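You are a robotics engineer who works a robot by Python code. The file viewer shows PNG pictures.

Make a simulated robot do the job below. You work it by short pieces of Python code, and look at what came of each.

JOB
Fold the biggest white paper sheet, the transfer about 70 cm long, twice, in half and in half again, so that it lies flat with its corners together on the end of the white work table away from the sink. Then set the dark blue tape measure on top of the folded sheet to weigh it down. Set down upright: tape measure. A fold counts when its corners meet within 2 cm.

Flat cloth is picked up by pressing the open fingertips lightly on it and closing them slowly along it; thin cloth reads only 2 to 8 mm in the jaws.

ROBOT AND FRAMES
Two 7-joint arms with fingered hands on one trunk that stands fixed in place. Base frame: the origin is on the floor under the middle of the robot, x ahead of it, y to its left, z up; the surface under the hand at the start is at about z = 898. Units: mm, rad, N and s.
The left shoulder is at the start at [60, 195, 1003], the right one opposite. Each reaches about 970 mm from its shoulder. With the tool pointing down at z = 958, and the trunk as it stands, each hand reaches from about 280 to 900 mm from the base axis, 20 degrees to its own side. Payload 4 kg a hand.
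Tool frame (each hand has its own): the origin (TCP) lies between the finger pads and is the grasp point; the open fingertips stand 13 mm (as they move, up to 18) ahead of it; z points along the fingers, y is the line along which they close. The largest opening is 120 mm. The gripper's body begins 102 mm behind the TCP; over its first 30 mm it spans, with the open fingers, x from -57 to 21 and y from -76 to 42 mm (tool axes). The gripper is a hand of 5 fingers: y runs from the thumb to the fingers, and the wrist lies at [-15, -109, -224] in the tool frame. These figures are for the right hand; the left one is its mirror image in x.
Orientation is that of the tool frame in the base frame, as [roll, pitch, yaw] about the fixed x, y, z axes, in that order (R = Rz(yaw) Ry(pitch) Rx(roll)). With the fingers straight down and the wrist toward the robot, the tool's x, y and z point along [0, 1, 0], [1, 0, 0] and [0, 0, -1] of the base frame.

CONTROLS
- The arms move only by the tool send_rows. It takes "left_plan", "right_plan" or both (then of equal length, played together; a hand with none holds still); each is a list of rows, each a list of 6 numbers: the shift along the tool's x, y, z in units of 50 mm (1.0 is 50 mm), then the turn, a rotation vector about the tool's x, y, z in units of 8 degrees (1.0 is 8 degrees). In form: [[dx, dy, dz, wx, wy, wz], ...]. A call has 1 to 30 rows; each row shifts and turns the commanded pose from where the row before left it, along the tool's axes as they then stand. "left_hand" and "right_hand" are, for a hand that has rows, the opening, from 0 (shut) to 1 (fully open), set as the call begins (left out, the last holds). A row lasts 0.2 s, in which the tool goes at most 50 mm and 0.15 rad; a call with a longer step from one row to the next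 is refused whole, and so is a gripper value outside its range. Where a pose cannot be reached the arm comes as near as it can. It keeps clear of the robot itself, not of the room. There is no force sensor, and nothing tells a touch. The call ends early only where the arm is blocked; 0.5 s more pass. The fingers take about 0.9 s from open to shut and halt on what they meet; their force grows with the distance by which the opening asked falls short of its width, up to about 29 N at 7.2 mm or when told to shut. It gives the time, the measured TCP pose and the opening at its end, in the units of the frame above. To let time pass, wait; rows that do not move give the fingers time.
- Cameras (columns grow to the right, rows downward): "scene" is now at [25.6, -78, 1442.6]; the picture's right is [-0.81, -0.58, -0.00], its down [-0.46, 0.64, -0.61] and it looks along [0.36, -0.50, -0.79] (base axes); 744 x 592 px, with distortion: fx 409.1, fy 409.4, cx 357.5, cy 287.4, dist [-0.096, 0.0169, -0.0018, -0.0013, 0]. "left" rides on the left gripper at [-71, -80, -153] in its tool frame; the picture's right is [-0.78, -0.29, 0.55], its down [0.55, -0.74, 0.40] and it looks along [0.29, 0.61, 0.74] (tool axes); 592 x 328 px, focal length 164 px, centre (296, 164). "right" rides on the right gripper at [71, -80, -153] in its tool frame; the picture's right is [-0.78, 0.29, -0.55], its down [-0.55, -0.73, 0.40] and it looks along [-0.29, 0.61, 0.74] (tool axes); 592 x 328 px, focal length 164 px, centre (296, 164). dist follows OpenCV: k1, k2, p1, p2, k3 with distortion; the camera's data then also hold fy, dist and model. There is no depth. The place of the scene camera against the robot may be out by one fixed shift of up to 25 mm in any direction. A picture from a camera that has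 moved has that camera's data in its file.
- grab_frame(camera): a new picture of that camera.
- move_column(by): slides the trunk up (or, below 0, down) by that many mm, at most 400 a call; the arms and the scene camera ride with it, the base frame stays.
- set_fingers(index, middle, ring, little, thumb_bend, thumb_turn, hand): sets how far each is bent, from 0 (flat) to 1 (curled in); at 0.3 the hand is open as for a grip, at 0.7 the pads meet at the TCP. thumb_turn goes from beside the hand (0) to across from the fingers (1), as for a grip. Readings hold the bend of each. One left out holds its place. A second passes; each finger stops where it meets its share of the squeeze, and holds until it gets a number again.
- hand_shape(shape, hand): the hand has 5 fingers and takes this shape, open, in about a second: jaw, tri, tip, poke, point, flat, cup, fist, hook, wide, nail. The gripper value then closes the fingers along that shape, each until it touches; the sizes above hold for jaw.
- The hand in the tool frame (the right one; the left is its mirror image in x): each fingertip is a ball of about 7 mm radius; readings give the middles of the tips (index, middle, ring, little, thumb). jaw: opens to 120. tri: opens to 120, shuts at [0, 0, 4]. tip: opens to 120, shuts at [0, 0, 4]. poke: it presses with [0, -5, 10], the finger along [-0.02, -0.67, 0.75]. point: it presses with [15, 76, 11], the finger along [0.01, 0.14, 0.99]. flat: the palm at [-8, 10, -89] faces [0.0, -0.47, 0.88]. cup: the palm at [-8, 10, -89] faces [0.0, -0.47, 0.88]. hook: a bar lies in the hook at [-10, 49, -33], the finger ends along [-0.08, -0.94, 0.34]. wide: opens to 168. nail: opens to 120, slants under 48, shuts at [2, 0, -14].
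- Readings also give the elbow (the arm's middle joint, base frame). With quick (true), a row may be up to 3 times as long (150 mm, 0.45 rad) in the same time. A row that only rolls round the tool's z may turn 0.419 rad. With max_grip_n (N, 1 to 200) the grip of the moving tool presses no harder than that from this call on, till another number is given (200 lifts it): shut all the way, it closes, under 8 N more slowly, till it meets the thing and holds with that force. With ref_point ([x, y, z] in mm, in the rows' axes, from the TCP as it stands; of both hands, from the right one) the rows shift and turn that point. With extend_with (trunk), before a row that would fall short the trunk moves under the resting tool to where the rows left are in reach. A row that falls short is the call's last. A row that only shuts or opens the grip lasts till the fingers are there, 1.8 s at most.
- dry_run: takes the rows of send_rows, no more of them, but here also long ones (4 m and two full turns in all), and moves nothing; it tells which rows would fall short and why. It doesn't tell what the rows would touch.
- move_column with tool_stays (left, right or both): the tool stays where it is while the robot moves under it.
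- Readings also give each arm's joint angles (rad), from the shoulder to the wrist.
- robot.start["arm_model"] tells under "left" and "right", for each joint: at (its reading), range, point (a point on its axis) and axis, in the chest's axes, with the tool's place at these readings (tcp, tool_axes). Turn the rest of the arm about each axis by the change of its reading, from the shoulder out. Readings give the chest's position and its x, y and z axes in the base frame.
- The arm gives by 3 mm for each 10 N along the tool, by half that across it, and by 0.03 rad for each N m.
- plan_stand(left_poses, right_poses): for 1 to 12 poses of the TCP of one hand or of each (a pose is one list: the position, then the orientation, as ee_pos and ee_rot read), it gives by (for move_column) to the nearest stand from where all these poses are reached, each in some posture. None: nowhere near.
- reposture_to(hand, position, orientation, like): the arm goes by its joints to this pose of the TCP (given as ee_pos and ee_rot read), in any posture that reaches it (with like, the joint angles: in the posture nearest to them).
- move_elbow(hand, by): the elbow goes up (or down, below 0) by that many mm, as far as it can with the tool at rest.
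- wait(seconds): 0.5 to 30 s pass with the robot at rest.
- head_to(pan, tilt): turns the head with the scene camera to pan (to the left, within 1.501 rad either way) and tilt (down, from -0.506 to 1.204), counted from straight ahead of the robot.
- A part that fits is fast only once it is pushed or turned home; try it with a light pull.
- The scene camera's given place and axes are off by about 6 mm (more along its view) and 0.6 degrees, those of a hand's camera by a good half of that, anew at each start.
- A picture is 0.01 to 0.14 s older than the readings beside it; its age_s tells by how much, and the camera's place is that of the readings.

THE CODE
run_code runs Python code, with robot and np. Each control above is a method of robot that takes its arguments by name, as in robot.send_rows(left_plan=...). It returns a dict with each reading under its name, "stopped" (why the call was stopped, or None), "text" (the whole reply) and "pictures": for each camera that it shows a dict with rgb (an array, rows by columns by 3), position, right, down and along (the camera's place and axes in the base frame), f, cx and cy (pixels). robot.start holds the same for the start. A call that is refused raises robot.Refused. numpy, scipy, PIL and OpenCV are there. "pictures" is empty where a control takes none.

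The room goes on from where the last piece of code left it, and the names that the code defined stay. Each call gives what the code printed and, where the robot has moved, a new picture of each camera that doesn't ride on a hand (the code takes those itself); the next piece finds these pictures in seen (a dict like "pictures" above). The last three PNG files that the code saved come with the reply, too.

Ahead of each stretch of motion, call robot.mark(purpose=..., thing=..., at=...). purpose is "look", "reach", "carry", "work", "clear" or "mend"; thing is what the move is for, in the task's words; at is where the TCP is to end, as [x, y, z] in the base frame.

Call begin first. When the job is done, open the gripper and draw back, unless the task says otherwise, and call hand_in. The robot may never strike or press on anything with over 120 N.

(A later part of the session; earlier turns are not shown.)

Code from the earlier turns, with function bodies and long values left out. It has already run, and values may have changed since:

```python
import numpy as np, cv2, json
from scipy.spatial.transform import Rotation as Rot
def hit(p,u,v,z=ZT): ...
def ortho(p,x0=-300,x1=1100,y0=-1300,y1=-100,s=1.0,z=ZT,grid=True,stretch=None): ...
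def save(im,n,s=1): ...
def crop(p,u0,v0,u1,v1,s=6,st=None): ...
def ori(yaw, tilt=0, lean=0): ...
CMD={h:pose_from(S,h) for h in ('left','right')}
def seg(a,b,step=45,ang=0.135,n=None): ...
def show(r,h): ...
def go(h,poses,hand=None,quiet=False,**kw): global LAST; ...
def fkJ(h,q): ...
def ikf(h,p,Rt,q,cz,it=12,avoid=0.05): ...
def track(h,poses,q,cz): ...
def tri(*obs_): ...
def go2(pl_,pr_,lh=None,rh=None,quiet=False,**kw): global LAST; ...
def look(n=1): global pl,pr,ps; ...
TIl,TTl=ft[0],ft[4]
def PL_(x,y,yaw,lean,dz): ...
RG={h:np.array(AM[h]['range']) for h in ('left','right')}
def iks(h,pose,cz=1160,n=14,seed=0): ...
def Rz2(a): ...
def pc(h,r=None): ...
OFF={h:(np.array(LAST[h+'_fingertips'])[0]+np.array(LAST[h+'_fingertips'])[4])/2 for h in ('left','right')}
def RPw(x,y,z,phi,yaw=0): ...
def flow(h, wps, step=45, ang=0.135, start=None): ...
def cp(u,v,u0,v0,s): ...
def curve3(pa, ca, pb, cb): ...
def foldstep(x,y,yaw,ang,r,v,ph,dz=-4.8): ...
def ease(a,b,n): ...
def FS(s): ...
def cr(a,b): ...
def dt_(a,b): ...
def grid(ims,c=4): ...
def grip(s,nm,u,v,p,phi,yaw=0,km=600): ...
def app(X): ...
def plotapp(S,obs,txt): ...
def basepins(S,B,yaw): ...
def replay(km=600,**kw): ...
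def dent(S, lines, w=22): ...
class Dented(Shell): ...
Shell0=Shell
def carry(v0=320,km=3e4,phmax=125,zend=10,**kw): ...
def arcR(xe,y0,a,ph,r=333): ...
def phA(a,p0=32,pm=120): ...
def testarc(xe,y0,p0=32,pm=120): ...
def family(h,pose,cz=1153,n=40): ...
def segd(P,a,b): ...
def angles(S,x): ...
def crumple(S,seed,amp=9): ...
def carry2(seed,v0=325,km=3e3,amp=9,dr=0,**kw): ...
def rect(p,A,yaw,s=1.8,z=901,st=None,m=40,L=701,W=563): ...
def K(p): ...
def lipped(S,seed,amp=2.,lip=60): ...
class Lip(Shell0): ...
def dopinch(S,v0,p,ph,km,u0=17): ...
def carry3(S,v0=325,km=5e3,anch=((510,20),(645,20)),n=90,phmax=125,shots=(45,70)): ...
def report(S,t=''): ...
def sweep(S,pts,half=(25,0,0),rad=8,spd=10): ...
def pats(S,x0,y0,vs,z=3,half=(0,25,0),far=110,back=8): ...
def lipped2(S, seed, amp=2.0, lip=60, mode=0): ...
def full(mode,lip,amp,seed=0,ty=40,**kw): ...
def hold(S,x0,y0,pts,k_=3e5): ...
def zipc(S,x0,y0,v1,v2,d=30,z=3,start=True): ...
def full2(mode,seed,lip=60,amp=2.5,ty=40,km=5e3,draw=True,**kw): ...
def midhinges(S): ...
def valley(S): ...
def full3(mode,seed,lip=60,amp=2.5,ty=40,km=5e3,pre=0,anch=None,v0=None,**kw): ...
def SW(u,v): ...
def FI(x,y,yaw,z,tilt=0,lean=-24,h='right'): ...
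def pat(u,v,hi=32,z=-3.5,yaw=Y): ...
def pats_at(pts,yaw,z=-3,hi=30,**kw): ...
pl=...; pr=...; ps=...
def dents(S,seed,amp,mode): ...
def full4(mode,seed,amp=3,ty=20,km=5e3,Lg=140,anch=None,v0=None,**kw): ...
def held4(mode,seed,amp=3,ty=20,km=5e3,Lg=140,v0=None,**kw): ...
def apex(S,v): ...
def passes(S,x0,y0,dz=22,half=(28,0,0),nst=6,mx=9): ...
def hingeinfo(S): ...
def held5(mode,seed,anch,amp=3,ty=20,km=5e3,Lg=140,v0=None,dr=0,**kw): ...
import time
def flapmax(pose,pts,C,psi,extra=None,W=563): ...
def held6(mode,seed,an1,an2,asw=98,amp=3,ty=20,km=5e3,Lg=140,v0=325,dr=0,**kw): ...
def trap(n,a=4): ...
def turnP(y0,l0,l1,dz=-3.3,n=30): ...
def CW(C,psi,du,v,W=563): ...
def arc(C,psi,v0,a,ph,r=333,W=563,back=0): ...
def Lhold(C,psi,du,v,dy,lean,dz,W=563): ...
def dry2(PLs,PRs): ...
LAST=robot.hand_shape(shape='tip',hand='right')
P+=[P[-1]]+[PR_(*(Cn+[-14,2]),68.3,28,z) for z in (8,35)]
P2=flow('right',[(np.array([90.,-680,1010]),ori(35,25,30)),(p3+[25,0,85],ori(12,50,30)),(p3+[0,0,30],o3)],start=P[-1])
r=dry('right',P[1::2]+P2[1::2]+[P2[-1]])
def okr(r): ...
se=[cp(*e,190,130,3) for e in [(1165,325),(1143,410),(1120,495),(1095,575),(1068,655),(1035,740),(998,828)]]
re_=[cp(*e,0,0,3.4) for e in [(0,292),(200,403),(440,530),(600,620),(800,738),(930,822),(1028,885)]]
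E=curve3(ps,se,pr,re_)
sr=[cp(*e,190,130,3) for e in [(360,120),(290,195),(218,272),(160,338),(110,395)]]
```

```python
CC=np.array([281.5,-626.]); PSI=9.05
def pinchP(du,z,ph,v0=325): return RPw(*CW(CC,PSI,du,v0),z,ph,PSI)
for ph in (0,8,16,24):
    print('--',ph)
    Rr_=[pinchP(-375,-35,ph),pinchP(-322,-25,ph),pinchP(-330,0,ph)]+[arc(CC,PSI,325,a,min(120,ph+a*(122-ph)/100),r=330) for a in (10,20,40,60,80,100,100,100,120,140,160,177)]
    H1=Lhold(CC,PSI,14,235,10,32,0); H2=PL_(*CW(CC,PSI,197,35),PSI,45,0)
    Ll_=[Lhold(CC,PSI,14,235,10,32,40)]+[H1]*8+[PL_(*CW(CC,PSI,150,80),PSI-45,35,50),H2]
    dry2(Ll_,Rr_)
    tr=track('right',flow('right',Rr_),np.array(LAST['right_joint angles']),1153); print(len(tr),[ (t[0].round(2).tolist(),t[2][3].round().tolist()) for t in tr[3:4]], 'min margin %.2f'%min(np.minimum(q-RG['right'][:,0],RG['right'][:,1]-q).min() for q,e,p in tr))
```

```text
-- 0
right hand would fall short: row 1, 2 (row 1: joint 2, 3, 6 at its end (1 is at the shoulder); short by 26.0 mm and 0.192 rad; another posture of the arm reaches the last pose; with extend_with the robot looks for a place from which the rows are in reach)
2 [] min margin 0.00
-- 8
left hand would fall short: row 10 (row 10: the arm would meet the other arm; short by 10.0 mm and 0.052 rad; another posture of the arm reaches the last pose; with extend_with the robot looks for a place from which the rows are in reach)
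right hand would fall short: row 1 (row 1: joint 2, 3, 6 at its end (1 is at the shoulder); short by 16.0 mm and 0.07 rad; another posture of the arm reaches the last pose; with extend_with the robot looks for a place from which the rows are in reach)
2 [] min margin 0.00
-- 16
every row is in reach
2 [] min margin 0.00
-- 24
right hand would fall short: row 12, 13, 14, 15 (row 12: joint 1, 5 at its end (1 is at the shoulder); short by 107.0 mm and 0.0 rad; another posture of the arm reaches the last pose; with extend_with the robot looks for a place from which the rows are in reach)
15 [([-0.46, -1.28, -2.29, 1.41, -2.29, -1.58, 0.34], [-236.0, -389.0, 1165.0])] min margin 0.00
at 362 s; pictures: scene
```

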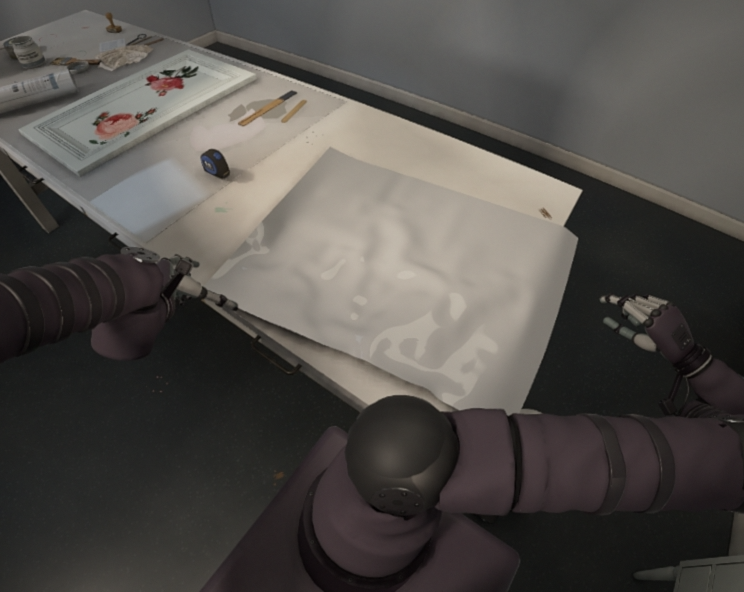

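```python
def trk(h,poses,q,cz=1153,every=2,lab=None):
    tr=track(h,poses,np.array(q),cz)
    for i,(q,e,p) in enumerate(tr):
        if i%every==0 or i==len(tr)-1: print(lab[i] if lab else i,q.round(2),'e %.1f'%e,'elbow',p[3].round(),'wrist',p[5].round())
    return tr
qn=LAST['right_joint angles']
As=list(range(0,180,6))
for ph0,sl in ((24,0.95),(24,0.7)):
    Pp=[pinchP(-375,-10,ph0),pinchP(-330,-10,ph0)]+[arc(CC,PSI,325,a,min(122,ph0+a*sl),r=330) for a in As]
    trk('right',Pp,qn,every=3,lab=['pre','in']+As)
```

```text
pre [-0.54 -1.43 -2.32  1.11 -2.31 -1.74  0.45] e 0.0 elbow [-228. -395. 1106.] wrist [-326. -664.  877.]
6 [-0.43 -1.22 -2.27  1.46 -2.29 -1.55  0.33] e 0.0 elbow [-237. -385. 1187.] wrist [-280. -657.  945.]
24 [-0.23 -0.84 -2.12  1.77 -2.27 -1.34  0.31] e 0.0 elbow [-201. -357. 1329.] wrist [-240. -651. 1112.]
42 [ 0.08 -0.4  -1.83  1.97 -2.13 -1.25  0.31] e 0.0 elbow [ -89. -327. 1446.] wrist [-152. -637. 1259.]
60 [ 0.78 -0.34 -0.92  2.03 -2.26 -1.    0.56] e 0.0 elbow [ -29. -268. 1488.] wrist [ -24. -616. 1372.]
78 [ 0.95 -0.34 -0.4   1.92 -2.67 -0.8   1.07] e 0.0 elbow [  -1. -256. 1497.] wrist [ 131. -591. 1441.]
90 [ 1.28 -0.24  0.1   1.77 -2.86 -0.82  1.4 ] e 25.9 elbow [  49. -270. 1500.] wrist [ 242. -576. 1463.]
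pre [-0.54 -1.43 -2.32  1.11 -2.31 -1.74  0.45] e 0.0 elbow [-228. -395. 1106.] wrist [-326. -664.  877.]
6 [-0.44 -1.24 -2.27  1.45 -2.29 -1.56  0.34] e 0.0 elbow [-237. -386. 1182.] wrist [-280. -657.  939.]
24 [-0.25 -0.9  -2.13  1.74 -2.25 -1.4   0.33] e 0.0 elbow [-212. -360. 1309.] wrist [-247. -652. 1089.]
42 [-0.02 -0.54 -1.89  1.94 -2.12 -1.3   0.34] e 0.0 elbow [-131. -332. 1418.] wrist [-174. -640. 1223.]
60 [ 0.66 -0.27 -1.15  2.06 -2.01 -1.21  0.42] e 0.0 elbow [ -24. -292. 1484.] wrist [ -68. -623. 1331.]
78 [ 0.77 -0.38 -0.67  2.04 -2.26 -0.84  0.76] e 0.0 elbow [ -30. -258. 1490.] wrist [  63. -602. 1403.]
96 [ 0.88 -0.27 -0.28  1.91 -2.58 -0.67  1.19] e 0.0 elbow [  13. -276. 1495.] wrist [ 208. -579. 1436.]
108 [ 1.06 -0.14  0.07  1.75 -2.86 -0.65  1.55] e 15.5 elbow [  56. -305. 1490.] wrist [ 305. -565. 1436.]
at 362 s; pictures: none, as the robot has not moved
```

```python
for a,ph in ((60,80),(100,110),(100,122),(130,122),(160,122),(177,122),(177,110)):
    F=family('right',arc(CC,PSI,325,a,ph,r=330),n=36); F=[f for f in F if f[0][5]<0]; F.sort(key=lambda f:f[0][2])
    print('a',a,'ph',ph)
    last=None
    for q,p in F:
        if last is None or np.abs(q-last).max()>0.35: print('   ',q.round(2),p[3].round()); last=q
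```

```text
a 60 ph 80
    [-0.49  0.27 -2.53  2.06 -1.86 -1.44  0.33] [ 126. -303. 1484.]
    [ 0.33  0.73 -2.13  2.07 -1.51 -2.01  0.27] [ 257. -384. 1379.]
    [ 0.19 -0.71 -1.17  1.93 -2.86 -0.79  1.02] [-162. -282. 1415.]
    [-0.39 -1.31 -0.86  1.72  2.26 -1.11  1.91] [-238. -378. 1209.]
    [-1.9   0.23  2.57  2.04 -2.09 -1.14  0.45] [  24. -276. 1496.]
a 100 ph 110
    [ 0.04  1.32 -2.5   1.86 -1.42 -1.89  0.79] [ 392. -270. 1252.]
    [-0.31  1.01 -2.31  1.86 -1.76 -1.45  0.8 ] [ 340. -208. 1370.]
    [-0.77  0.55 -2.23  1.82 -2.29 -0.96  1.05] [ 198. -213. 1479.]
    [-0.15 -0.21 -0.93  1.59  2.77 -0.88  1.93] [  15. -349. 1469.]
a 100 ph 122
    [-0.06  1.29 -2.47  1.79 -1.65 -1.72  0.78] [ 391. -240. 1271.]
    [-0.6   0.69 -2.15  1.73 -2.36 -1.06  1.09] [ 249. -204. 1453.]
    [ 0.12 -0.06 -0.68  1.51  2.74 -1.01  1.92] [  65. -338. 1477.]
a 130 ph 122
    [-0.18  1.34 -2.22  1.56 -1.65 -1.47  1.14] [ 398. -201. 1260.]
    [-1.88 -0.57 -1.98  1.16  1.96 -1.31  2.43] [ 154. -466. 1361.]
    [-0.38  0.79 -1.72  1.5  -2.37 -0.97  1.41] [ 303. -226. 1409.]
    [-0.33  0.59 -1.46  1.43 -2.74 -0.88  1.63] [ 259. -267. 1437.]
    [ 0.25  0.33 -0.5   1.29  2.83 -0.94  2.07] [ 195. -355. 1439.]
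    [ 1.13  0.45  0.83  1.18  2.2  -1.18  2.37] [ 159. -437. 1392.]
a 160 ph 122
    [-2.14 -0.94 -2.05  0.96  1.66 -1.27  2.55] [ 247. -476. 1259.]
    [-0.12  1.48 -1.99  1.39 -1.57 -1.24  1.36] [ 411. -203. 1199.]
    [-0.16  1.06 -1.48  1.35 -2.18 -0.85  1.51] [ 371. -239. 1317.]
    [ 0.33  0.69 -0.41  1.1   2.86 -0.8   2.2 ] [ 291. -370. 1356.]
    [ 0.74  0.73  0.37  1.    2.24 -1.    2.45] [ 262. -432. 1322.]
    [ 0.93  0.85  0.85  0.96  1.86 -1.17  2.53] [ 251. -463. 1283.]
    [ 0.88  1.69  2.57  1.13  0.14 -1.89  2.13] [ 301. -435. 1057.]
a 177 ph 122
    [-2.16 -1.12 -2.03  0.9   1.49 -1.2   2.59] [ 269. -477. 1197.]
    [-0.06  1.6  -1.9   1.33 -1.48 -1.12  1.4 ] [ 414. -208. 1150.]
    [-0.09  1.28 -1.49  1.32 -1.92 -0.8   1.45] [ 400. -234. 1243.]
    [ 0.15  0.93 -0.84  1.17 -2.86 -0.61  1.94] [ 350. -328. 1307.]
    [ 0.39  0.86 -0.39  1.05  2.86 -0.68  2.25] [ 323. -379. 1302.]
    [ 0.92  1.05  0.89  0.9   1.68 -1.11  2.59] [ 274. -468. 1220.]
    [ 0.88  1.82  2.57  1.09  0.08 -1.73  2.14] [ 298. -415. 1012.]
a 177 ph 110
    [-2.01 -1.05 -2.    1.12  1.52 -0.98  2.74] [ 223. -503. 1214.]
    [-0.08  1.7  -1.94  1.52 -1.12 -1.17  1.26] [ 413. -191. 1121.]
    [-0.09  1.04 -1.2   1.53 -1.78 -0.5   1.15] [ 372. -258. 1309.]
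    [ 0.14  0.81 -0.8   1.46 -2.45 -0.32  1.54] [ 327. -331. 1342.]
    [ 0.27  0.76 -0.6   1.38 -2.86 -0.33  1.85] [ 310. -361. 1341.]
    [ 0.49  0.73 -0.26  1.27  2.86 -0.41  2.25] [ 288. -399. 1331.]
    [ 1.04  0.92  0.85  1.12  1.77 -0.83  2.73] [ 234. -487. 1252.]
    [ 0.99  1.9   2.57  1.28  0.21 -1.65  2.21] [ 267. -423.  979.]
at 362 s; pictures: none, as the robot has not moved
```

```python
def RPl(du,v,z,ph,lean,C=None,psi=None,W=563):
    C=CC if C is None else C; psi=PSI if psi is None else psi
    o_=ori(psi,90-ph,lean); return (np.r_[CW(C,psi,du,v,W),899+z]-o_@OFF['right'],o_)
def arcl(a,ph,lean,v0,r=330): a=np.radians(a); return RPl(-r*np.cos(a),v0,r*np.sin(a),ph,lean)
def bestq(pose,n=14):
    F=[s for s in iks('right',pose,1153,n=n) if s[1][5]<0 and s[1][4]<0.5]
    return ('%.2f '%F[0][0]+str(F[0][1].round(1))+str(F[0][2][3].round())) if F else '--'
for v0 in (325,400):
    for lean in (30,45,58):
        print('v0',v0,'lean',lean)
        for ph in (5,20): print('   start',ph,bestq(RPl(-365,v0,-30,ph,lean)))
        for ph in (125,140,155): print('   end',ph,bestq(arcl(172,ph,lean,v0)))
```

```text
v0 325 lean 30
   start 5 --
   start 20 --
   end 125 0.80 [-0.1  1.3 -1.5  1.3 -2.  -0.9  1.5][ 398. -236. 1251.]
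   end 140 0.66 [ 0.1  1.4 -1.7  0.9 -2.1 -1.2  1.7][ 403. -270. 1195.]
   end 155 --
v0 325 lean 45
   start 5 --
   start 20 --
   end 125 --
   end 140 --
   end 155 --
v0 325 lean 58
   start 5 --
   start 20 --
   end 125 0.90 [-0.3  1.1 -1.1  1.7 -0.8 -0.  -0.1][ 383. -181. 1298.]
   end 140 --
   end 155 --
v0 400 lean 30
   start 5 --
   start 20 0.02 [ 2.1  1.6  0.3  0.4 -1.6 -2.   0.7][-120. -459. 1002.]
   end 125 0.76 [ 0.2  1.3 -1.6  0.9 -2.  -1.   1.6][ 386. -322. 1208.]
   end 140 --
   end 155 --
v0 400 lean 45
   start 5 --
   start 20 0.02 [ 2.2  1.3  0.3  1.1 -1.6 -1.9  0.2][-148. -477. 1106.]
   end 125 0.83 [-0.   1.2 -1.4  1.3 -2.  -0.6  1.3][ 394. -263. 1249.]
   end 140 0.65 [ 0.1  1.4 -1.7  0.9 -2.1 -0.9  1.5][ 402. -279. 1186.]
   end 155 --
v0 400 lean 58
   start 5 --
   start 20 --
   end 125 --
   end 140 --
   end 155 --
at 362 s; pictures: none, as the robot has not moved
```

```python
def cont(h,q,pose,cz=1153,n=8,it=10):
    p,Rt,_,_=fkJ(h,np.array(q)); P=seg((p+[0.5,-1,cz],Rt),pose,n=n); q=np.array(q)
    for p_,o_ in P: q,e,pts=ikf(h,p_,o_,q,cz,it)
    q,e,pts=ikf(h,*pose,q,cz,25,avoid=0.08)
    return q,e,pts
def fmt(h,s): q,e,pts=s; return 'e%.0f m%.2f '%(e,np.minimum(q-RG[h][:,0],RG[h][:,1]-q).min())+str(q.round(1))+str(pts[3].round())+str(pts[5].round())
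qe=np.array([-0.1,1.3,-1.5,1.3,-2,-0.9,1.5])
for v0 in (325,400):
    for lean in (30,45,58):
        print('v0',v0,'lean',lean)
        for ph in (10,20,30): print('   start',ph,fmt('right',cont('right',qn,RPl(-365,v0,-30,ph,lean))))
        for ph in (125,140,155): print('   end',ph,fmt('right',cont('right',qe,arcl(172,ph,lean,v0))))
```

```text
v0 325 lean 30
   start 10 e39 m0.00 [-0.7 -1.5 -2.5  1.  -2.1 -1.9  0.5][-198. -425. 1078.][-313. -681.  841.]
   start 20 e5 m0.00 [-0.6 -1.5 -2.4  1.1 -2.2 -1.8  0.4][-216. -406. 1087.][-316. -665.  847.]
   start 30 e0 m0.07 [-0.5 -1.4 -2.4  1.2 -2.3 -1.7  0.4][-229. -397. 1119.][-316. -663.  882.]
   end 125 e0 m0.79 [-0.1  1.3 -1.5  1.3 -2.  -0.9  1.5][ 399. -234. 1248.][ 627. -512. 1174.]
   end 140 e0 m0.67 [ 0.1  1.4 -1.7  0.9 -2.2 -1.2  1.7][ 403. -272. 1198.][ 685. -503. 1158.]
   end 155 e19 m0.10 [ 0.3  1.6 -2.5  0.4 -1.6 -1.6  1.8][ 386. -330. 1137.][ 720. -487. 1128.]
v0 325 lean 45
   start 10 e6 m0.00 [-0.5 -1.5 -2.4  1.3 -2.  -1.8  0.2][-229. -391. 1092.][-284. -610.  801.]
   start 20 e0 m0.05 [-0.5 -1.4 -2.4  1.4 -2.1 -1.7  0.1][-239. -381. 1114.][-292. -608.  830.]
   start 30 e0 m0.12 [-0.4 -1.3 -2.4  1.4 -2.2 -1.5  0. ][-245. -374. 1143.][-295. -609.  865.]
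   end 125 e0 m0.81 [-0.2  1.3 -1.5  1.5 -1.9 -0.5  1.2][ 394. -188. 1270.][ 601. -466. 1147.]
   end 140 e0 m0.64 [-0.2  1.4 -1.6  1.3 -2.2 -0.8  1.5][ 409. -194. 1215.][ 652. -458. 1136.]
   end 155 e0 m0.55 [-0.   1.5 -1.8  0.9 -2.3 -1.1  1.6][ 412. -230. 1173.][ 698. -451. 1113.]
v0 325 lean 58
   start 10 e0 m0.02 [-0.5 -1.4 -2.4  1.5 -1.9 -1.7 -0. ][-241. -375. 1104.][-250. -566.  789.]
   start 20 e0 m0.07 [-0.4 -1.4 -2.4  1.6 -1.9 -1.6 -0.1][-247. -370. 1126.][-262. -568.  817.]
   start 30 e0 m0.12 [-0.4 -1.3 -2.4  1.6 -2.  -1.5 -0.2][-252. -362. 1149.][-268. -569.  846.]
   end 125 e0 m0.86 [-0.1  0.9 -0.9  1.7 -1.9  0.1  0.8][ 352. -253. 1346.][ 573. -435. 1115.]
   end 140 e0 m0.67 [-0.3  1.4 -1.5  1.5 -2.1 -0.5  1.2][ 403. -156. 1234.][ 617. -428. 1111.]
   end 155 e0 m0.54 [-0.2  1.5 -1.7  1.3 -2.3 -0.8  1.3][ 411. -166. 1187.][ 659. -421. 1097.]
v0 400 lean 30
   start 10 e299 m0.00 [-1.3 -1.5 -2.2  0.  -1.9 -2.   1.3][ -17. -524. 1048.][-173. -857. 1041.]
   start 20 e80 m0.00 [-0.9 -1.5 -2.5  0.6 -2.  -1.9  0.7][-145. -468. 1061.][-305. -768.  921.]
   start 30 e15 m0.00 [-0.8 -1.5 -2.4  0.7 -2.2 -1.7  0.6][-172. -449. 1071.][-305. -743.  896.]
   end 125 e0 m0.77 [ 0.2  1.3 -1.6  0.9 -2.  -1.   1.6][ 385. -323. 1209.][ 639. -586. 1174.]
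   end 140 e25 m0.32 [ 0.4  1.5 -2.2  0.6 -1.6 -1.4  1.7][ 377. -351. 1144.][ 677. -565. 1156.]
   end 155 e65 m0.09 [ 0.5  1.5 -2.5  0.2 -1.6 -1.6  1.9][ 359. -384. 1161.][ 693. -536. 1132.]
v0 400 lean 45
   start 10 e29 m0.00 [-0.8 -1.5 -2.4  1.  -1.8 -1.8  0.4][-181. -442. 1072.][-275. -695.  823.]
   start 20 e0 m0.00 [-0.7 -1.5 -2.4  1.1 -2.  -1.7  0.3][-199. -425. 1080.][-280. -682.  830.]
   start 30 e0 m0.07 [-0.6 -1.4 -2.4  1.2 -2.1 -1.5  0.2][-211. -419. 1110.][-284. -683.  865.]
   end 125 e0 m0.79 [-0.   1.3 -1.5  1.3 -1.9 -0.6  1.2][ 398. -255. 1238.][ 612. -540. 1147.]
   end 140 e0 m0.66 [ 0.1  1.4 -1.7  0.9 -2.1 -0.9  1.5][ 402. -280. 1189.][ 664. -532. 1136.]
   end 155 e16 m0.08 [ 0.3  1.7 -2.5  0.7 -1.6 -1.4  1.5][ 391. -309. 1101.][ 695. -517. 1114.]
v0 400 lean 58
   start 10 e0 m0.00 [-0.7 -1.5 -2.4  1.3 -1.7 -1.7  0.1][-204. -420. 1082.][-238. -640.  789.]
   start 20 e0 m0.05 [-0.6 -1.4 -2.4  1.3 -1.8 -1.6 -0. ][-213. -414. 1104.][-250. -642.  817.]
   start 30 e0 m0.10 [-0.6 -1.4 -2.4  1.4 -1.9 -1.5 -0.1][-222. -407. 1126.][-256. -643.  846.]
   end 125 e0 m0.95 [-0.1  1.1 -1.2  1.5 -1.6 -0.1  0.6][ 384. -251. 1284.][ 585. -509. 1115.]
   end 140 e0 m0.67 [-0.1  1.4 -1.6  1.3 -2.1 -0.6  1.2][ 408. -226. 1211.][ 629. -502. 1111.]
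   end 155 e0 m0.56 [ 0.   1.5 -1.7  1.  -2.3 -0.8  1.4][ 410. -248. 1169.][ 670. -496. 1097.]
at 362 s; pictures: none, as the robot has not moved
```

```python
def phB(a,p0=20,pe=142): return float(np.clip(p0+(a-8)*0.8,p0,pe))
for lean,v0 in ((48,370),(55,370),(55,400)):
    print('--',lean,v0)
    Rr_=[RPl(-378,v0,-20,20,lean),RPl(-322,v0,-20,20,lean),RPl(-328,v0,12,20,lean)]+[arcl(a,phB(a),lean,v0) for a in (15,30,45,60,75,90,105,105,105,120,135,150,162,170)]
    H1=Lhold(CC,PSI,14,235,10,32,0); H2=PL_(*CW(CC,PSI,230,-60),PSI-30,40,40)
    Ll_=[Lhold(CC,PSI,14,235,10,32,40)]+[H1]*9+[PL_(*CW(CC,PSI,130,110),PSI-80,35,40),H2]
    dry2(Ll_,Rr_)
    q=qn
    for P_,lb in zip(Rr_,['pre','in','up',15,30,45,60,75,90,105,0,0,120,135,150,162,170]):
        s=cont('right',q,P_,n=4); q=s[0]
        if lb in ('pre',30,60,90,105,135,170): print(lb,fmt('right',s))
```

```text
-- 48 370
right hand would fall short: row 13, 14, 15, 16, 17 (row 13: joint 1, 5 at its end (1 is at the shoulder); short by 17.0 mm and 0.035 rad; another posture of the arm reaches the last pose; with extend_with the robot looks for a place from which the rows are in reach)
pre e0 m0.04 [-0.6 -1.4 -2.4  1.3 -2.  -1.6  0.2][-223. -402. 1105.][-291. -645.  837.]
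30 e0 m0.49 [-0.2 -0.8 -2.1  1.9 -1.9 -1.3 -0. ][-199. -359. 1330.][-204. -631. 1082.]
60 e0 m0.38 [ 0.6 -0.2 -1.2  2.2 -1.6 -1.2 -0. ][ -15. -304. 1482.][ -61. -608. 1280.]
90 e0 m0.40 [ 0.7 -0.4 -0.4  2.2 -1.9 -0.4  0.3][ -19. -267. 1491.][ 155. -574. 1385.]
105 e0 m0.45 [ 1.  -0.2 -0.   2.  -2.4 -0.2  0.9][  42. -289. 1494.][ 274. -555. 1395.]
135 e239 m0.00 [ 2.3 -0.7  1.4  1.8 -2.3 -0.5  1. ][ 234. -139. 1457.][ 519. -358. 1386.]
170 e399 m0.00 [ 2.3 -1.3  1.5  1.7 -2.1 -0.6  1.1][ 303.    2. 1320.][ 619. -175. 1256.]
-- 55 370
every row is in reach
pre e0 m0.07 [-0.5 -1.4 -2.4  1.4 -1.9 -1.6  0. ][-229. -395. 1115.][-275. -623.  830.]
30 e0 m0.50 [-0.2 -0.8 -2.1  2.  -1.8 -1.3 -0.2][-199. -355. 1335.][-191. -610. 1069.]
60 e0 m0.29 [ 0.6 -0.3 -1.1  2.3 -1.5 -1.1 -0.2][ -25. -295. 1483.][ -54. -588. 1262.]
90 e0 m0.31 [ 0.7 -0.4 -0.4  2.3 -1.3 -0.3 -0.3][ -27. -260. 1491.][ 153. -555. 1365.]
105 e0 m0.45 [ 1.2 -0.2  0.4  2.1 -0.9 -0.  -0.6][  55. -266. 1500.][ 268. -537. 1374.]
135 e255 m0.00 [ 2.3 -0.5  1.9  1.8 -0.6  0.2 -0.7][ 205. -181. 1477.][ 515. -342. 1368.]
170 e390 m0.00 [ 2.3 -1.3  1.8  1.5  0.5  0.4 -1.4][ 302.    1. 1322.][ 603. -175. 1237.]
-- 55 400
every row is in reach
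pre e0 m0.05 [-0.6 -1.4 -2.4  1.3 -1.9 -1.6  0.1][-215. -413. 1104.][-270. -653.  830.]
30 e0 m0.48 [-0.3 -0.8 -2.1  1.9 -1.7 -1.3 -0.2][-194. -374. 1324.][-186. -639. 1069.]
60 e0 m0.38 [ 0.4 -0.2 -1.3  2.2 -1.4 -1.1 -0.2][ -24. -318. 1475.][ -49. -618. 1262.]
90 e0 m0.40 [ 0.5 -0.3 -0.5  2.2 -1.4 -0.3 -0.3][ -22. -287. 1486.][ 158. -584. 1365.]
105 e0 m0.52 [ 1.  -0.2  0.1  2.  -1.   0.  -0.5][  52. -298. 1492.][ 273. -566. 1374.]
135 e0 m0.85 [ 1.4  0.5  1.1  1.7 -1.7  0.9 -0.3][ 132. -465. 1371.][ 489. -532. 1310.]
170 e0 m0.80 [ 0.9  1.1  0.8  1.2 -1.9  1.2 -0.5][ 287. -459. 1214.][ 641. -507. 1127.]
at 362 s; pictures: scene
```

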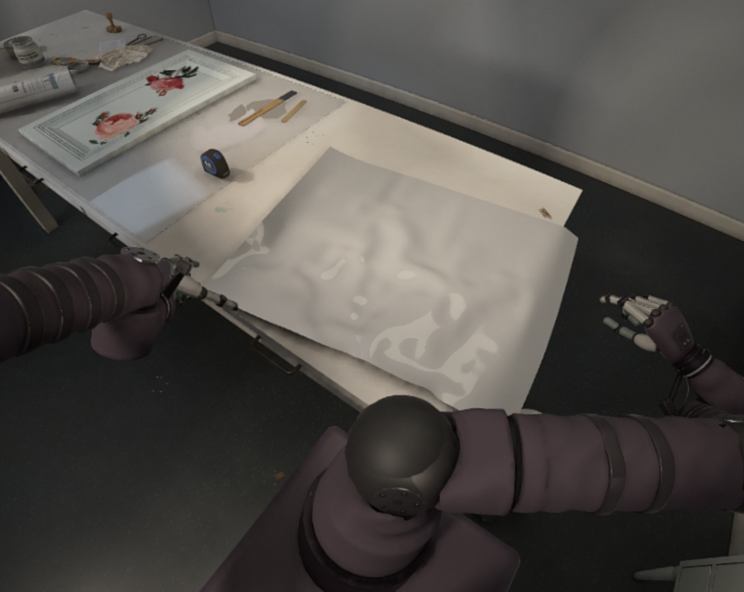

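```python
def held7(seed,an1,asw=105,amp=3,ty=20,km=5e4,Lg=140,v0=400,aend=168,mu=0.3,rel=True,**kw):
    S=Shell0(A=(0,-310),Lg=Lg,ty=ty,mu=mu,**kw); L=S.L; x0,y0=S.x[0,:2]; S.kc*=5
    for i,(u,v) in enumerate(an1): S.pin('a%d'%i,L/2+u,v,k=3e5)
    dents(S,seed,amp,3)
    S.t0=S.t0+angles(S,np.c_[S.uv[:,0],-S.uv[:,1],-0.42*np.clip(70.1-S.uv[:,0],0,None)])
    for j in range(8): S.step()
    R=L/2-22; p0=S.at(22,v0)-[x0+22,y0-v0,0]; n=56; sw=False; ims=[]
    for k in range(1,n+4):
        a=np.radians(aend)*min(k,n)/n; dopinch(S,v0,np.array([x0+L/2-R*np.cos(a),y0-v0,R*np.sin(a)])+p0*max(0,1-k/12),phB(np.degrees(a)),km,u0=22); S.step()
        if not sw and np.degrees(a)>=asw:
            sw=True; ims.append(S.draw('a')); h1=hingeinfo(S); c0=S.corners()
            for i in range(len(an1)): del S.pins['a%d'%i]
            for j in range(4): S.step()
    c=S.corners(); ims.append(S.draw('end')); h2=hingeinfo(S)
    del S.pins['R'],S.pins['Rm']
    for j in range(25): S.step()
    c2=S.corners(); ims.append(S.draw('free'))
    print((seed,ty,Lg,v0),[h[2:5] for h in h1],'slid',(c-c0)[1:3,:2].tolist(),'end',[h[2:5] for h in h2],(c2[0]-c2[1]).tolist(),(c2[3]-c2[2]).tolist()); S.ims=ims; return S
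t0=time.time(); ims=[]
for seed,ty,Lg,v0 in ((1,20,140,400),(3,15,140,400),(4,30,140,400),(5,20,120,370)):
    S=held7(seed,((14,235),(37,103)),ty=ty,Lg=Lg,v0=v0); ims+=S.ims
print(time.time()-t0); save(grid(ims,6),'m.png')
```

```text
(1, 20, 140, 400) [[8, 65, 9], [11, 71, 5], [14, 72, 5]] slid [[-4.0, -8.0], [9.0, -8.0]] end [[8, 146, 8], [16, 140, 8], [13, 137, 14]] [-10.0, 9.0, 8.0] [4.0, 10.0, 11.0]
(3, 15, 140, 400) [[17, 65, 6], [13, 74, 5], [10, 81, 3]] slid [[5.0, -9.0], [2.0, -9.0]] end [[16, 155, 4], [14, 150, 10], [8, 149, 11]] [-7.0, 4.0, 18.0] [-1.0, 4.0, 19.0]
(4, 30, 140, 400) [[22, 49, 11], [22, 55, 12], [22, 52, 13]] slid [[0.0, -15.0], [31.0, -14.0]] end [[34, 74, 18], [32, 70, 24], [28, 69, 22]] [-50.0, 47.0, 2.0] [24.0, 56.0, 0.0]
(5, 20, 120, 370) [[9, 73, 5], [13, 75, 6], [14, 76, 4]] slid [[7.0, -8.0], [3.0, -8.0]] end [[7, 161, 4], [11, 157, 8], [10, 148, 13]] [-6.0, 2.0, 20.0] [-2.0, 2.0, 21.0]
37.54288029670715
at 362 s; pictures: none, as the robot has not moved
```

```python
V0=390; LN=55
HL=lambda dz: Lhold(CC,PSI,14,235,10,32,dz)
PLs=flow('left',[HL(40)])+[HL(z) for z in (20,8,1,-3.3,-3.3)]
PRs=seg(CMD['right'],RPl(-385,V0,-20,20,LN),n=8)
r=dry2(PLs,PRs)
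if okr(r):
    robot.mark(purpose='reach',thing='white paper sheet',at=[float(v) for v in PLs[-1][0]])
    go2(PLs,PRs,max_grip_n=200); look(3); save(ortho(ps,-300,1100,-1300,-100,0.8),'o.png')
```

```text
every row is in reach
left t 365.5 pos [291.2, -510.5, 907.9] cmd [ 290.9 -510.3  905. ] rot err [-0.07 -0.03 -0.31] w 116.2 stopped None
  bend [0.3, 0.93, 0.95, 0.96, 0.25, 0.97] q [-0.911, 1.641, 0.468, 0.595, 0.159, 0.909, -0.534] elbow [262.1, -92.3, 1198.0] chest z 1153.4
  tips [[(288.0), (-576.8), (905.8)], [(327.7), (-502.8), (951.4)], [(347.0), (-499.3), (950.6)], [(361.6), (-500.8), (949.5)], [(290.9), (-443.3), (906.2)]]
right t 365.5 pos [-85.3, -789.3, 883.5] cmd [ -84.1 -789.8  884. ] rot err [ 0.37 -0.02  0.  ] w 49.2 stopped None
  bend [0.54, 0.93, 0.95, 0.96, 0.54, 1.0] q [-0.522, -1.468, -2.264, 1.302, -1.991, -1.536, 0.089] elbow [-231.3, -387.6, 1096.0] chest z 1153.4
  tips [[(-71.5), (-791.5), (911.8)], [(-130.9), (-755.3), (890.7)], [(-148.6), (-758.4), (893.4)], [(-162.1), (-762.9), (898.4)], [(-93.7), (-793.4), (854.2)]]
at 366 s; pictures: scene, h.png, o.png
```

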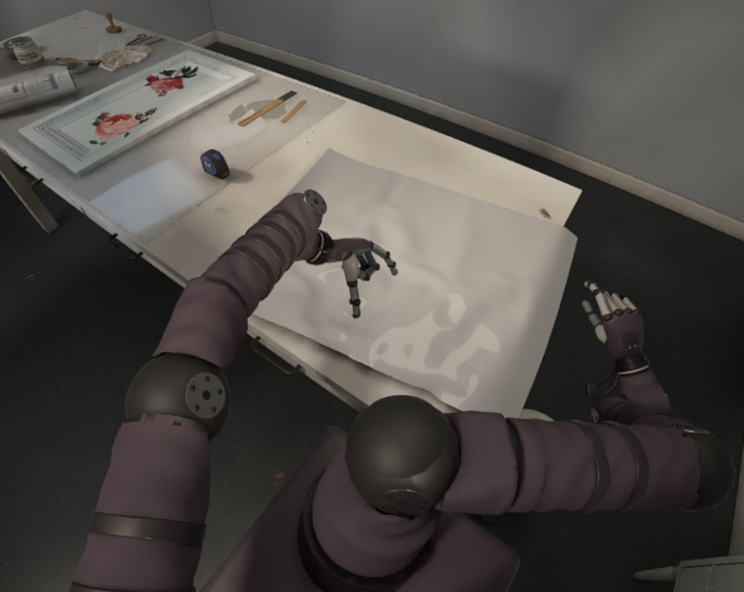

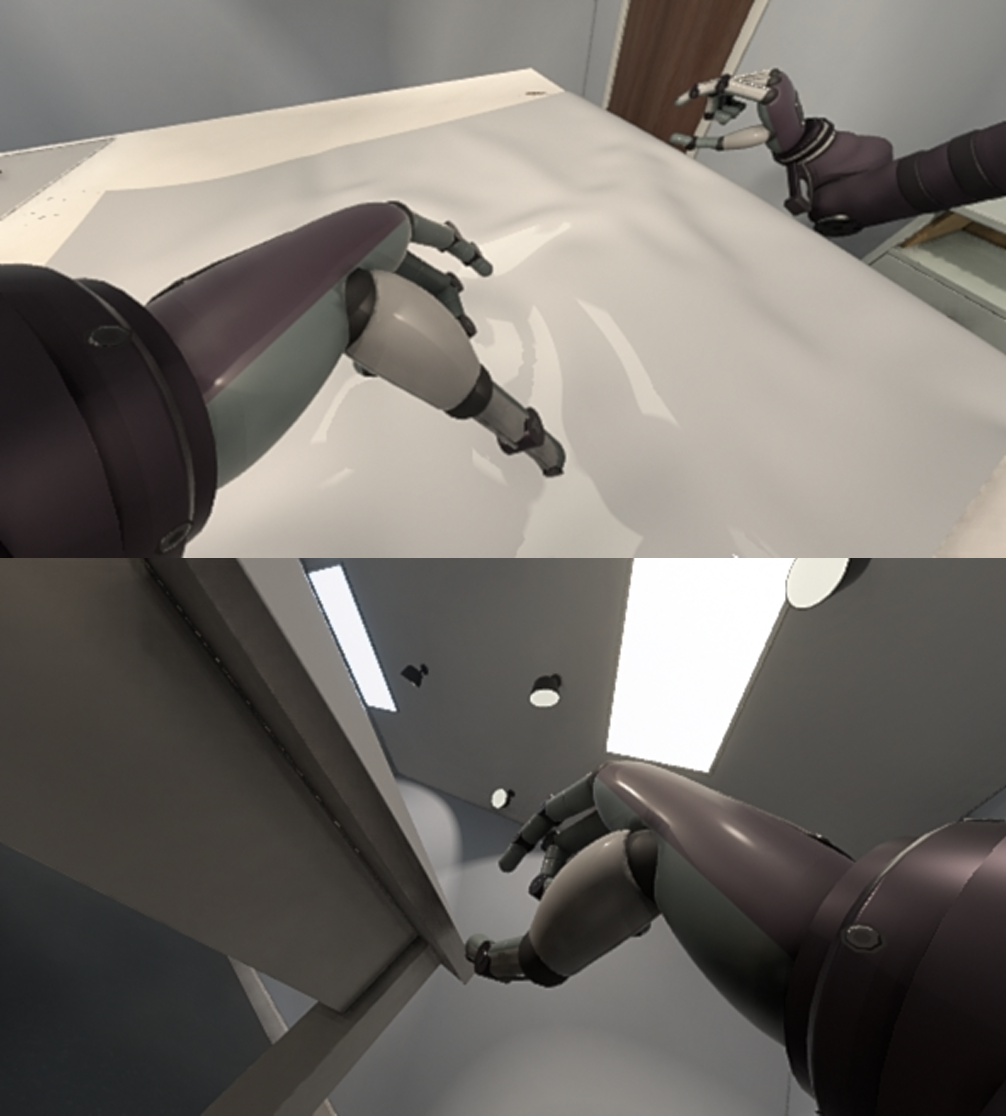

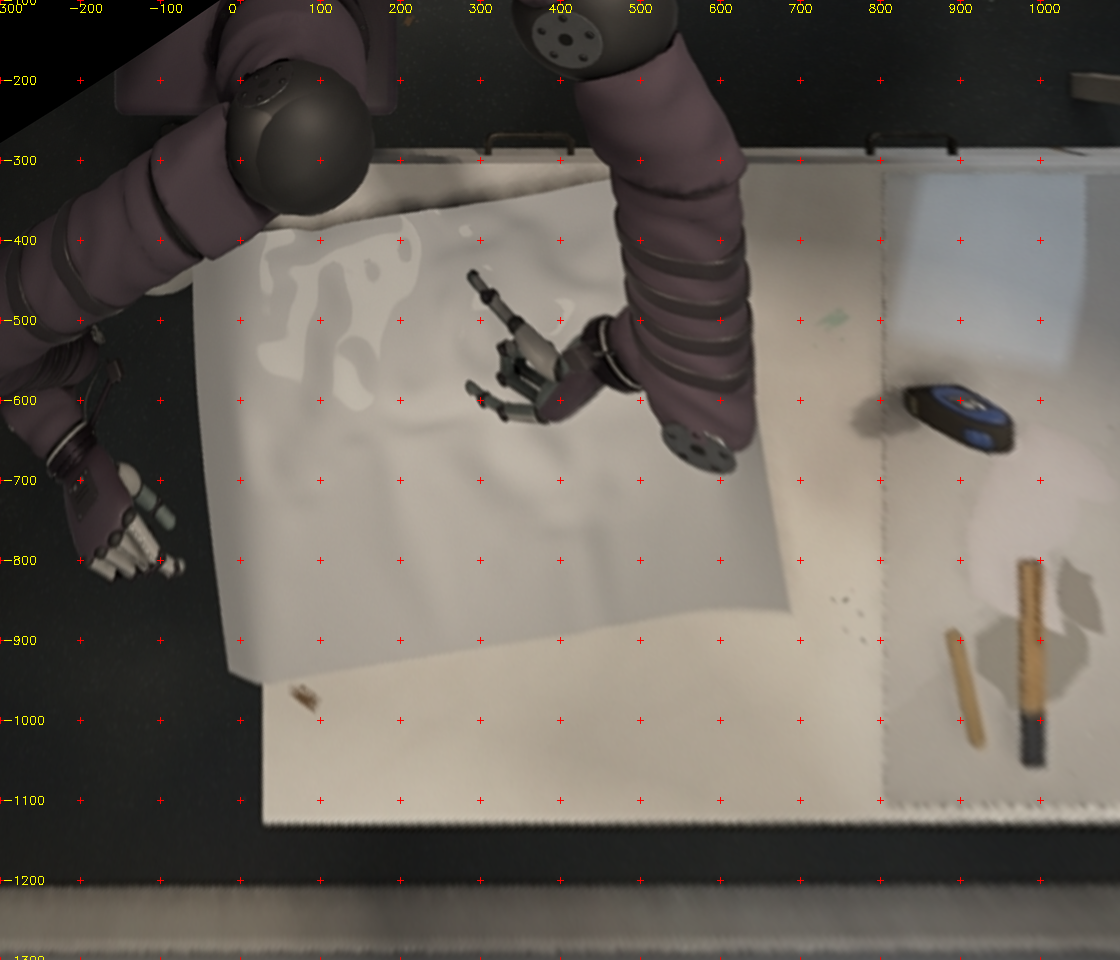

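```python
def HL2(dz,tl=0.6):
    p,o=HL(dz); o2=o@Rot.from_euler('x',tl,degrees=True).as_matrix(); return (p,o2)
p,o=HL2(-5); print('index/thumb z',(p+o@TIl)[2],(p+o@TTl)[2])
if (p+o@TIl)[2]>(p+o@TTl)[2]: HLp=HL2(-5,-0.6)
else: HLp=HL2(-5)
PRs=[RPl(du,V0,-22,20,LN) for du in (-368,-345,-328,-322)]
PR2=[RPl(du,V0,z,20,LN) for du,z in ((-323,-14),(-326,-2),(-328,8),(-328,12))]
r=dry2([HLp],PRs+PR2)
if okr(r):
    robot.mark(purpose='reach',thing='white paper sheet',at=[float(v) for v in PR2[-1][0]])
    go2([HLp],PRs,quiet=True); go('right',PR2,hand=0.12); show(LAST,'left'); look(3)
    save(crop(pr,150,60,420,300,4.4),'c.png')
```

```text
index/thumb z 900.8986862671524 902.0903961432208
every row is in reach
right t 371.2 pos [-28.6, -782.8, 916.4] cmd [ -27.9 -780.9  916. ] rot err [ 0.4  -0.15 -0.09] w 13.7 stopped None
  bend [0.65, 0.93, 0.95, 0.96, 0.65, 1.0] q [-0.466, -1.368, -2.21, 1.578, -1.941, -1.424, -0.049] elbow [-239.1, -382.5, 1136.8] chest z 1153.7
  tips [[(-21.6), (-786.7), (928.3)], [(-73.7), (-748.1), (923.6)], [(-91.8), (-751.7), (926.4)], [(-105.3), (-756.3), (931.4)], [(-31.4), (-786.9), (901.3)]]
left t 371.2 pos [291.0, -511.1, 907.8] cmd [ 290.9 -510.3  903.3] rot err [-0.63  0.36  0.14] w 113.9 stopped None
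  bend [0.3, 0.93, 0.95, 0.96, 0.0, 0.97] q [-0.913, 1.646, 0.469, 0.583, 0.154, 0.916, -0.543] elbow [261.6, -94.2, 1195.2] chest z 1153.7
  tips [[(286.9), (-578.3), (905.8)], [(327.2), (-503.5), (951.5)], [(346.6), (-500.1), (950.9)], [(361.2), (-501.8), (949.9)], [(292.4), (-440.0), (907.3)]]
at 372 s; pictures: scene, h.png, c.png
```

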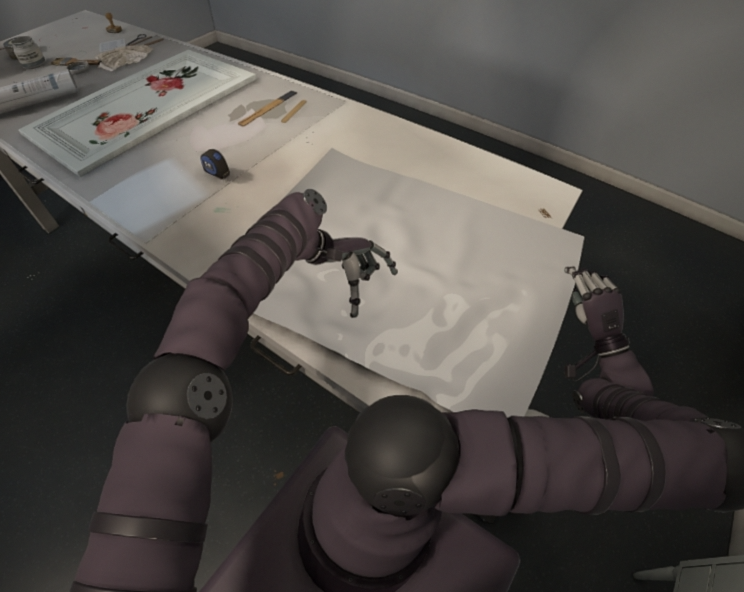

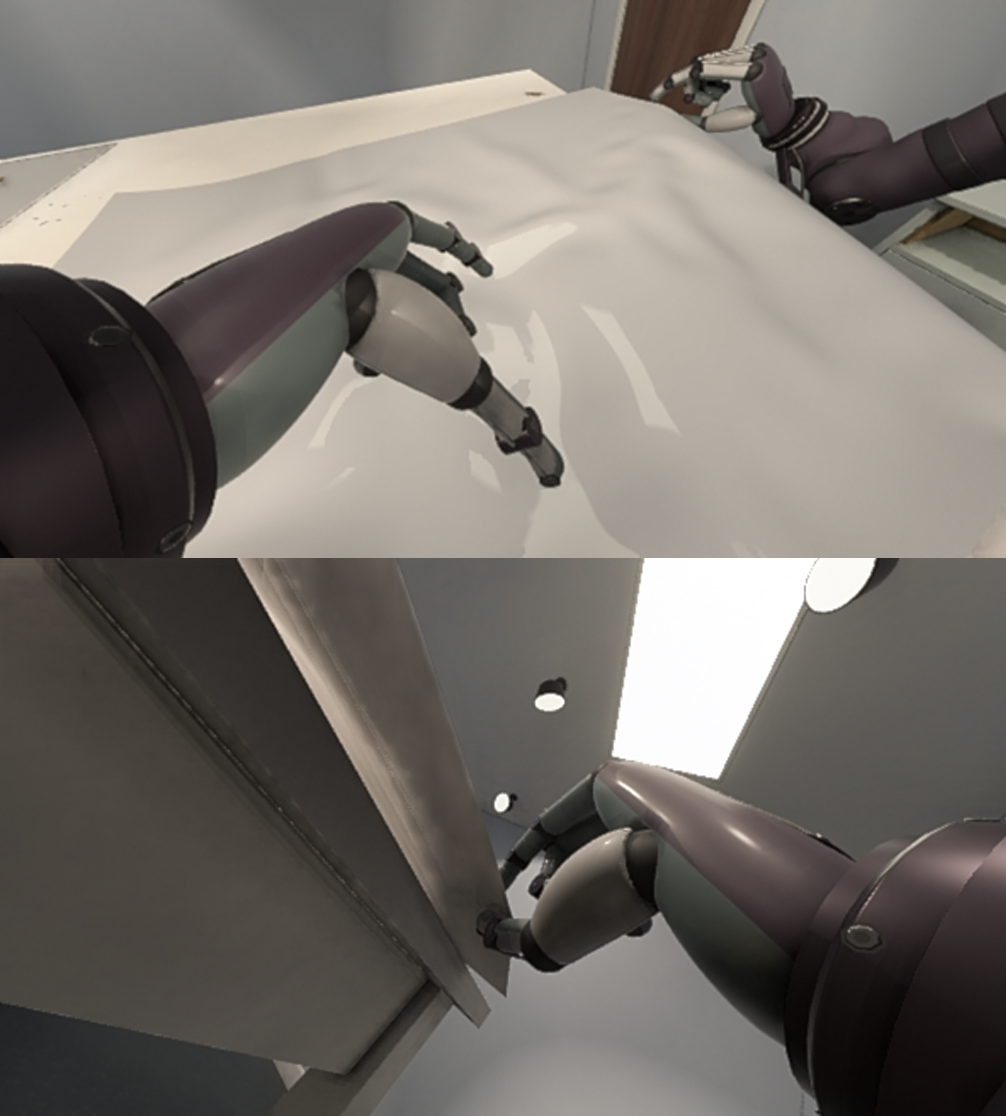

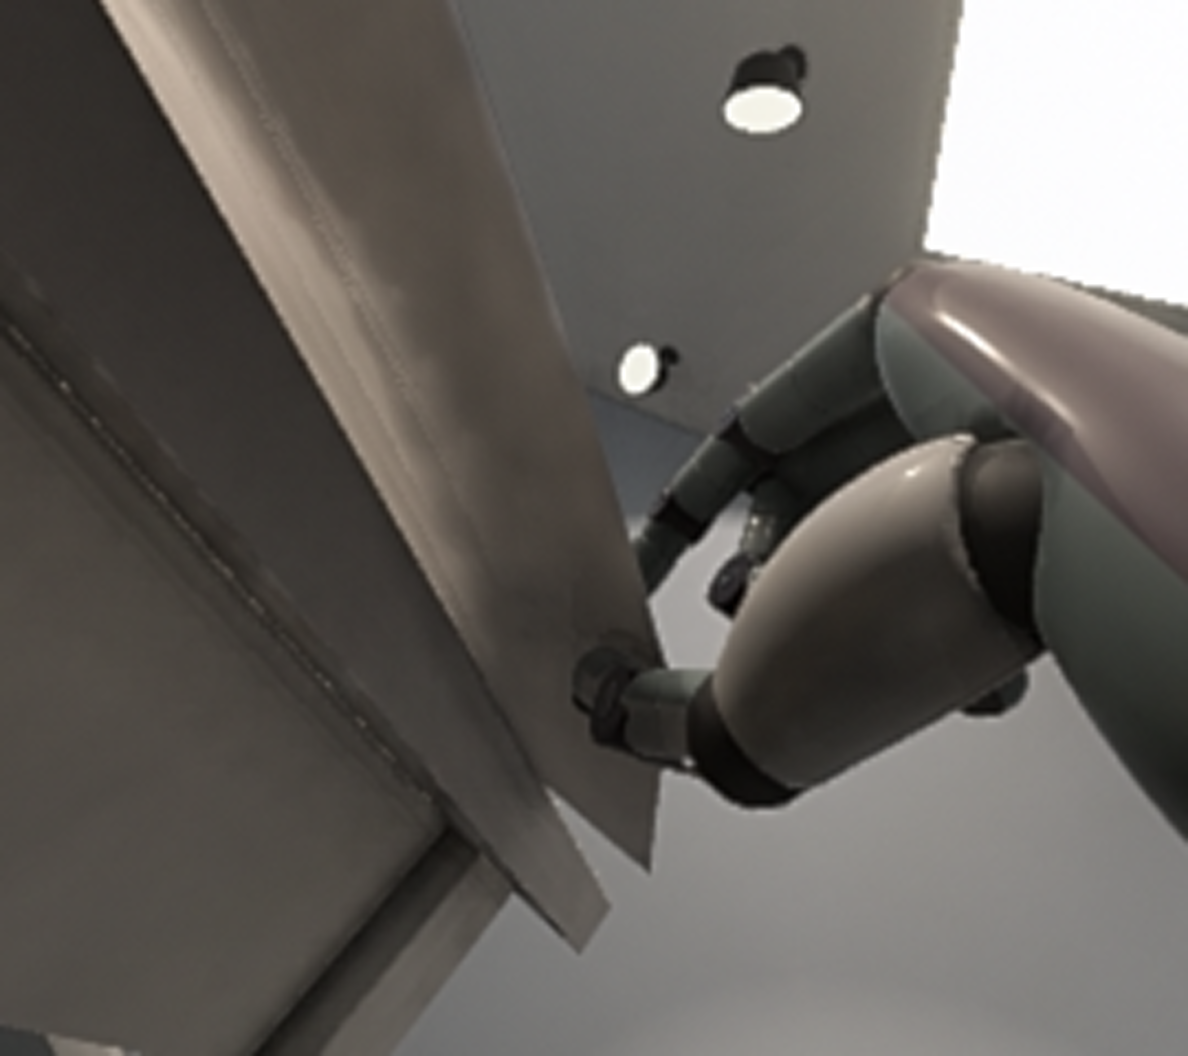

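```python
robot.mark(purpose='work',thing='white paper sheet',at=[float(v) for v in CMD['right'][0]])
r=go('right',[RPl(-328,V0,12,20,LN)],hand=0.0,max_grip_n=9); look(3)
print('pinch',pc('right'))
save(crop(pr,150,60,420,300,4.4),'c.png'); save(crop(ps,500,200,660,420,5,(30,190)),'s.png')
```

```text
right t 372.8 pos [-28.5, -782.6, 916.3] cmd [ -27.9 -780.9  916. ] rot err [ 0.4  -0.15 -0.09] w 0.0 stopped None
  bend [0.69, 0.93, 0.95, 0.96, 0.7, 1.0] q [-0.466, -1.368, -2.21, 1.578, -1.941, -1.424, -0.049] elbow [-239.1, -382.5, 1136.8] chest z 1153.8
  tips [[(-22.9), (-786.8), (919.8)], [(-73.6), (-747.9), (923.5)], [(-91.7), (-751.5), (926.3)], [(-105.2), (-756.1), (931.3)], [(-29.4), (-787.0), (907.7)]]
pinch [ -26.171  -786.8757  913.7546]
at 373 s; pictures: scene, h.png, c.png, s.png
```

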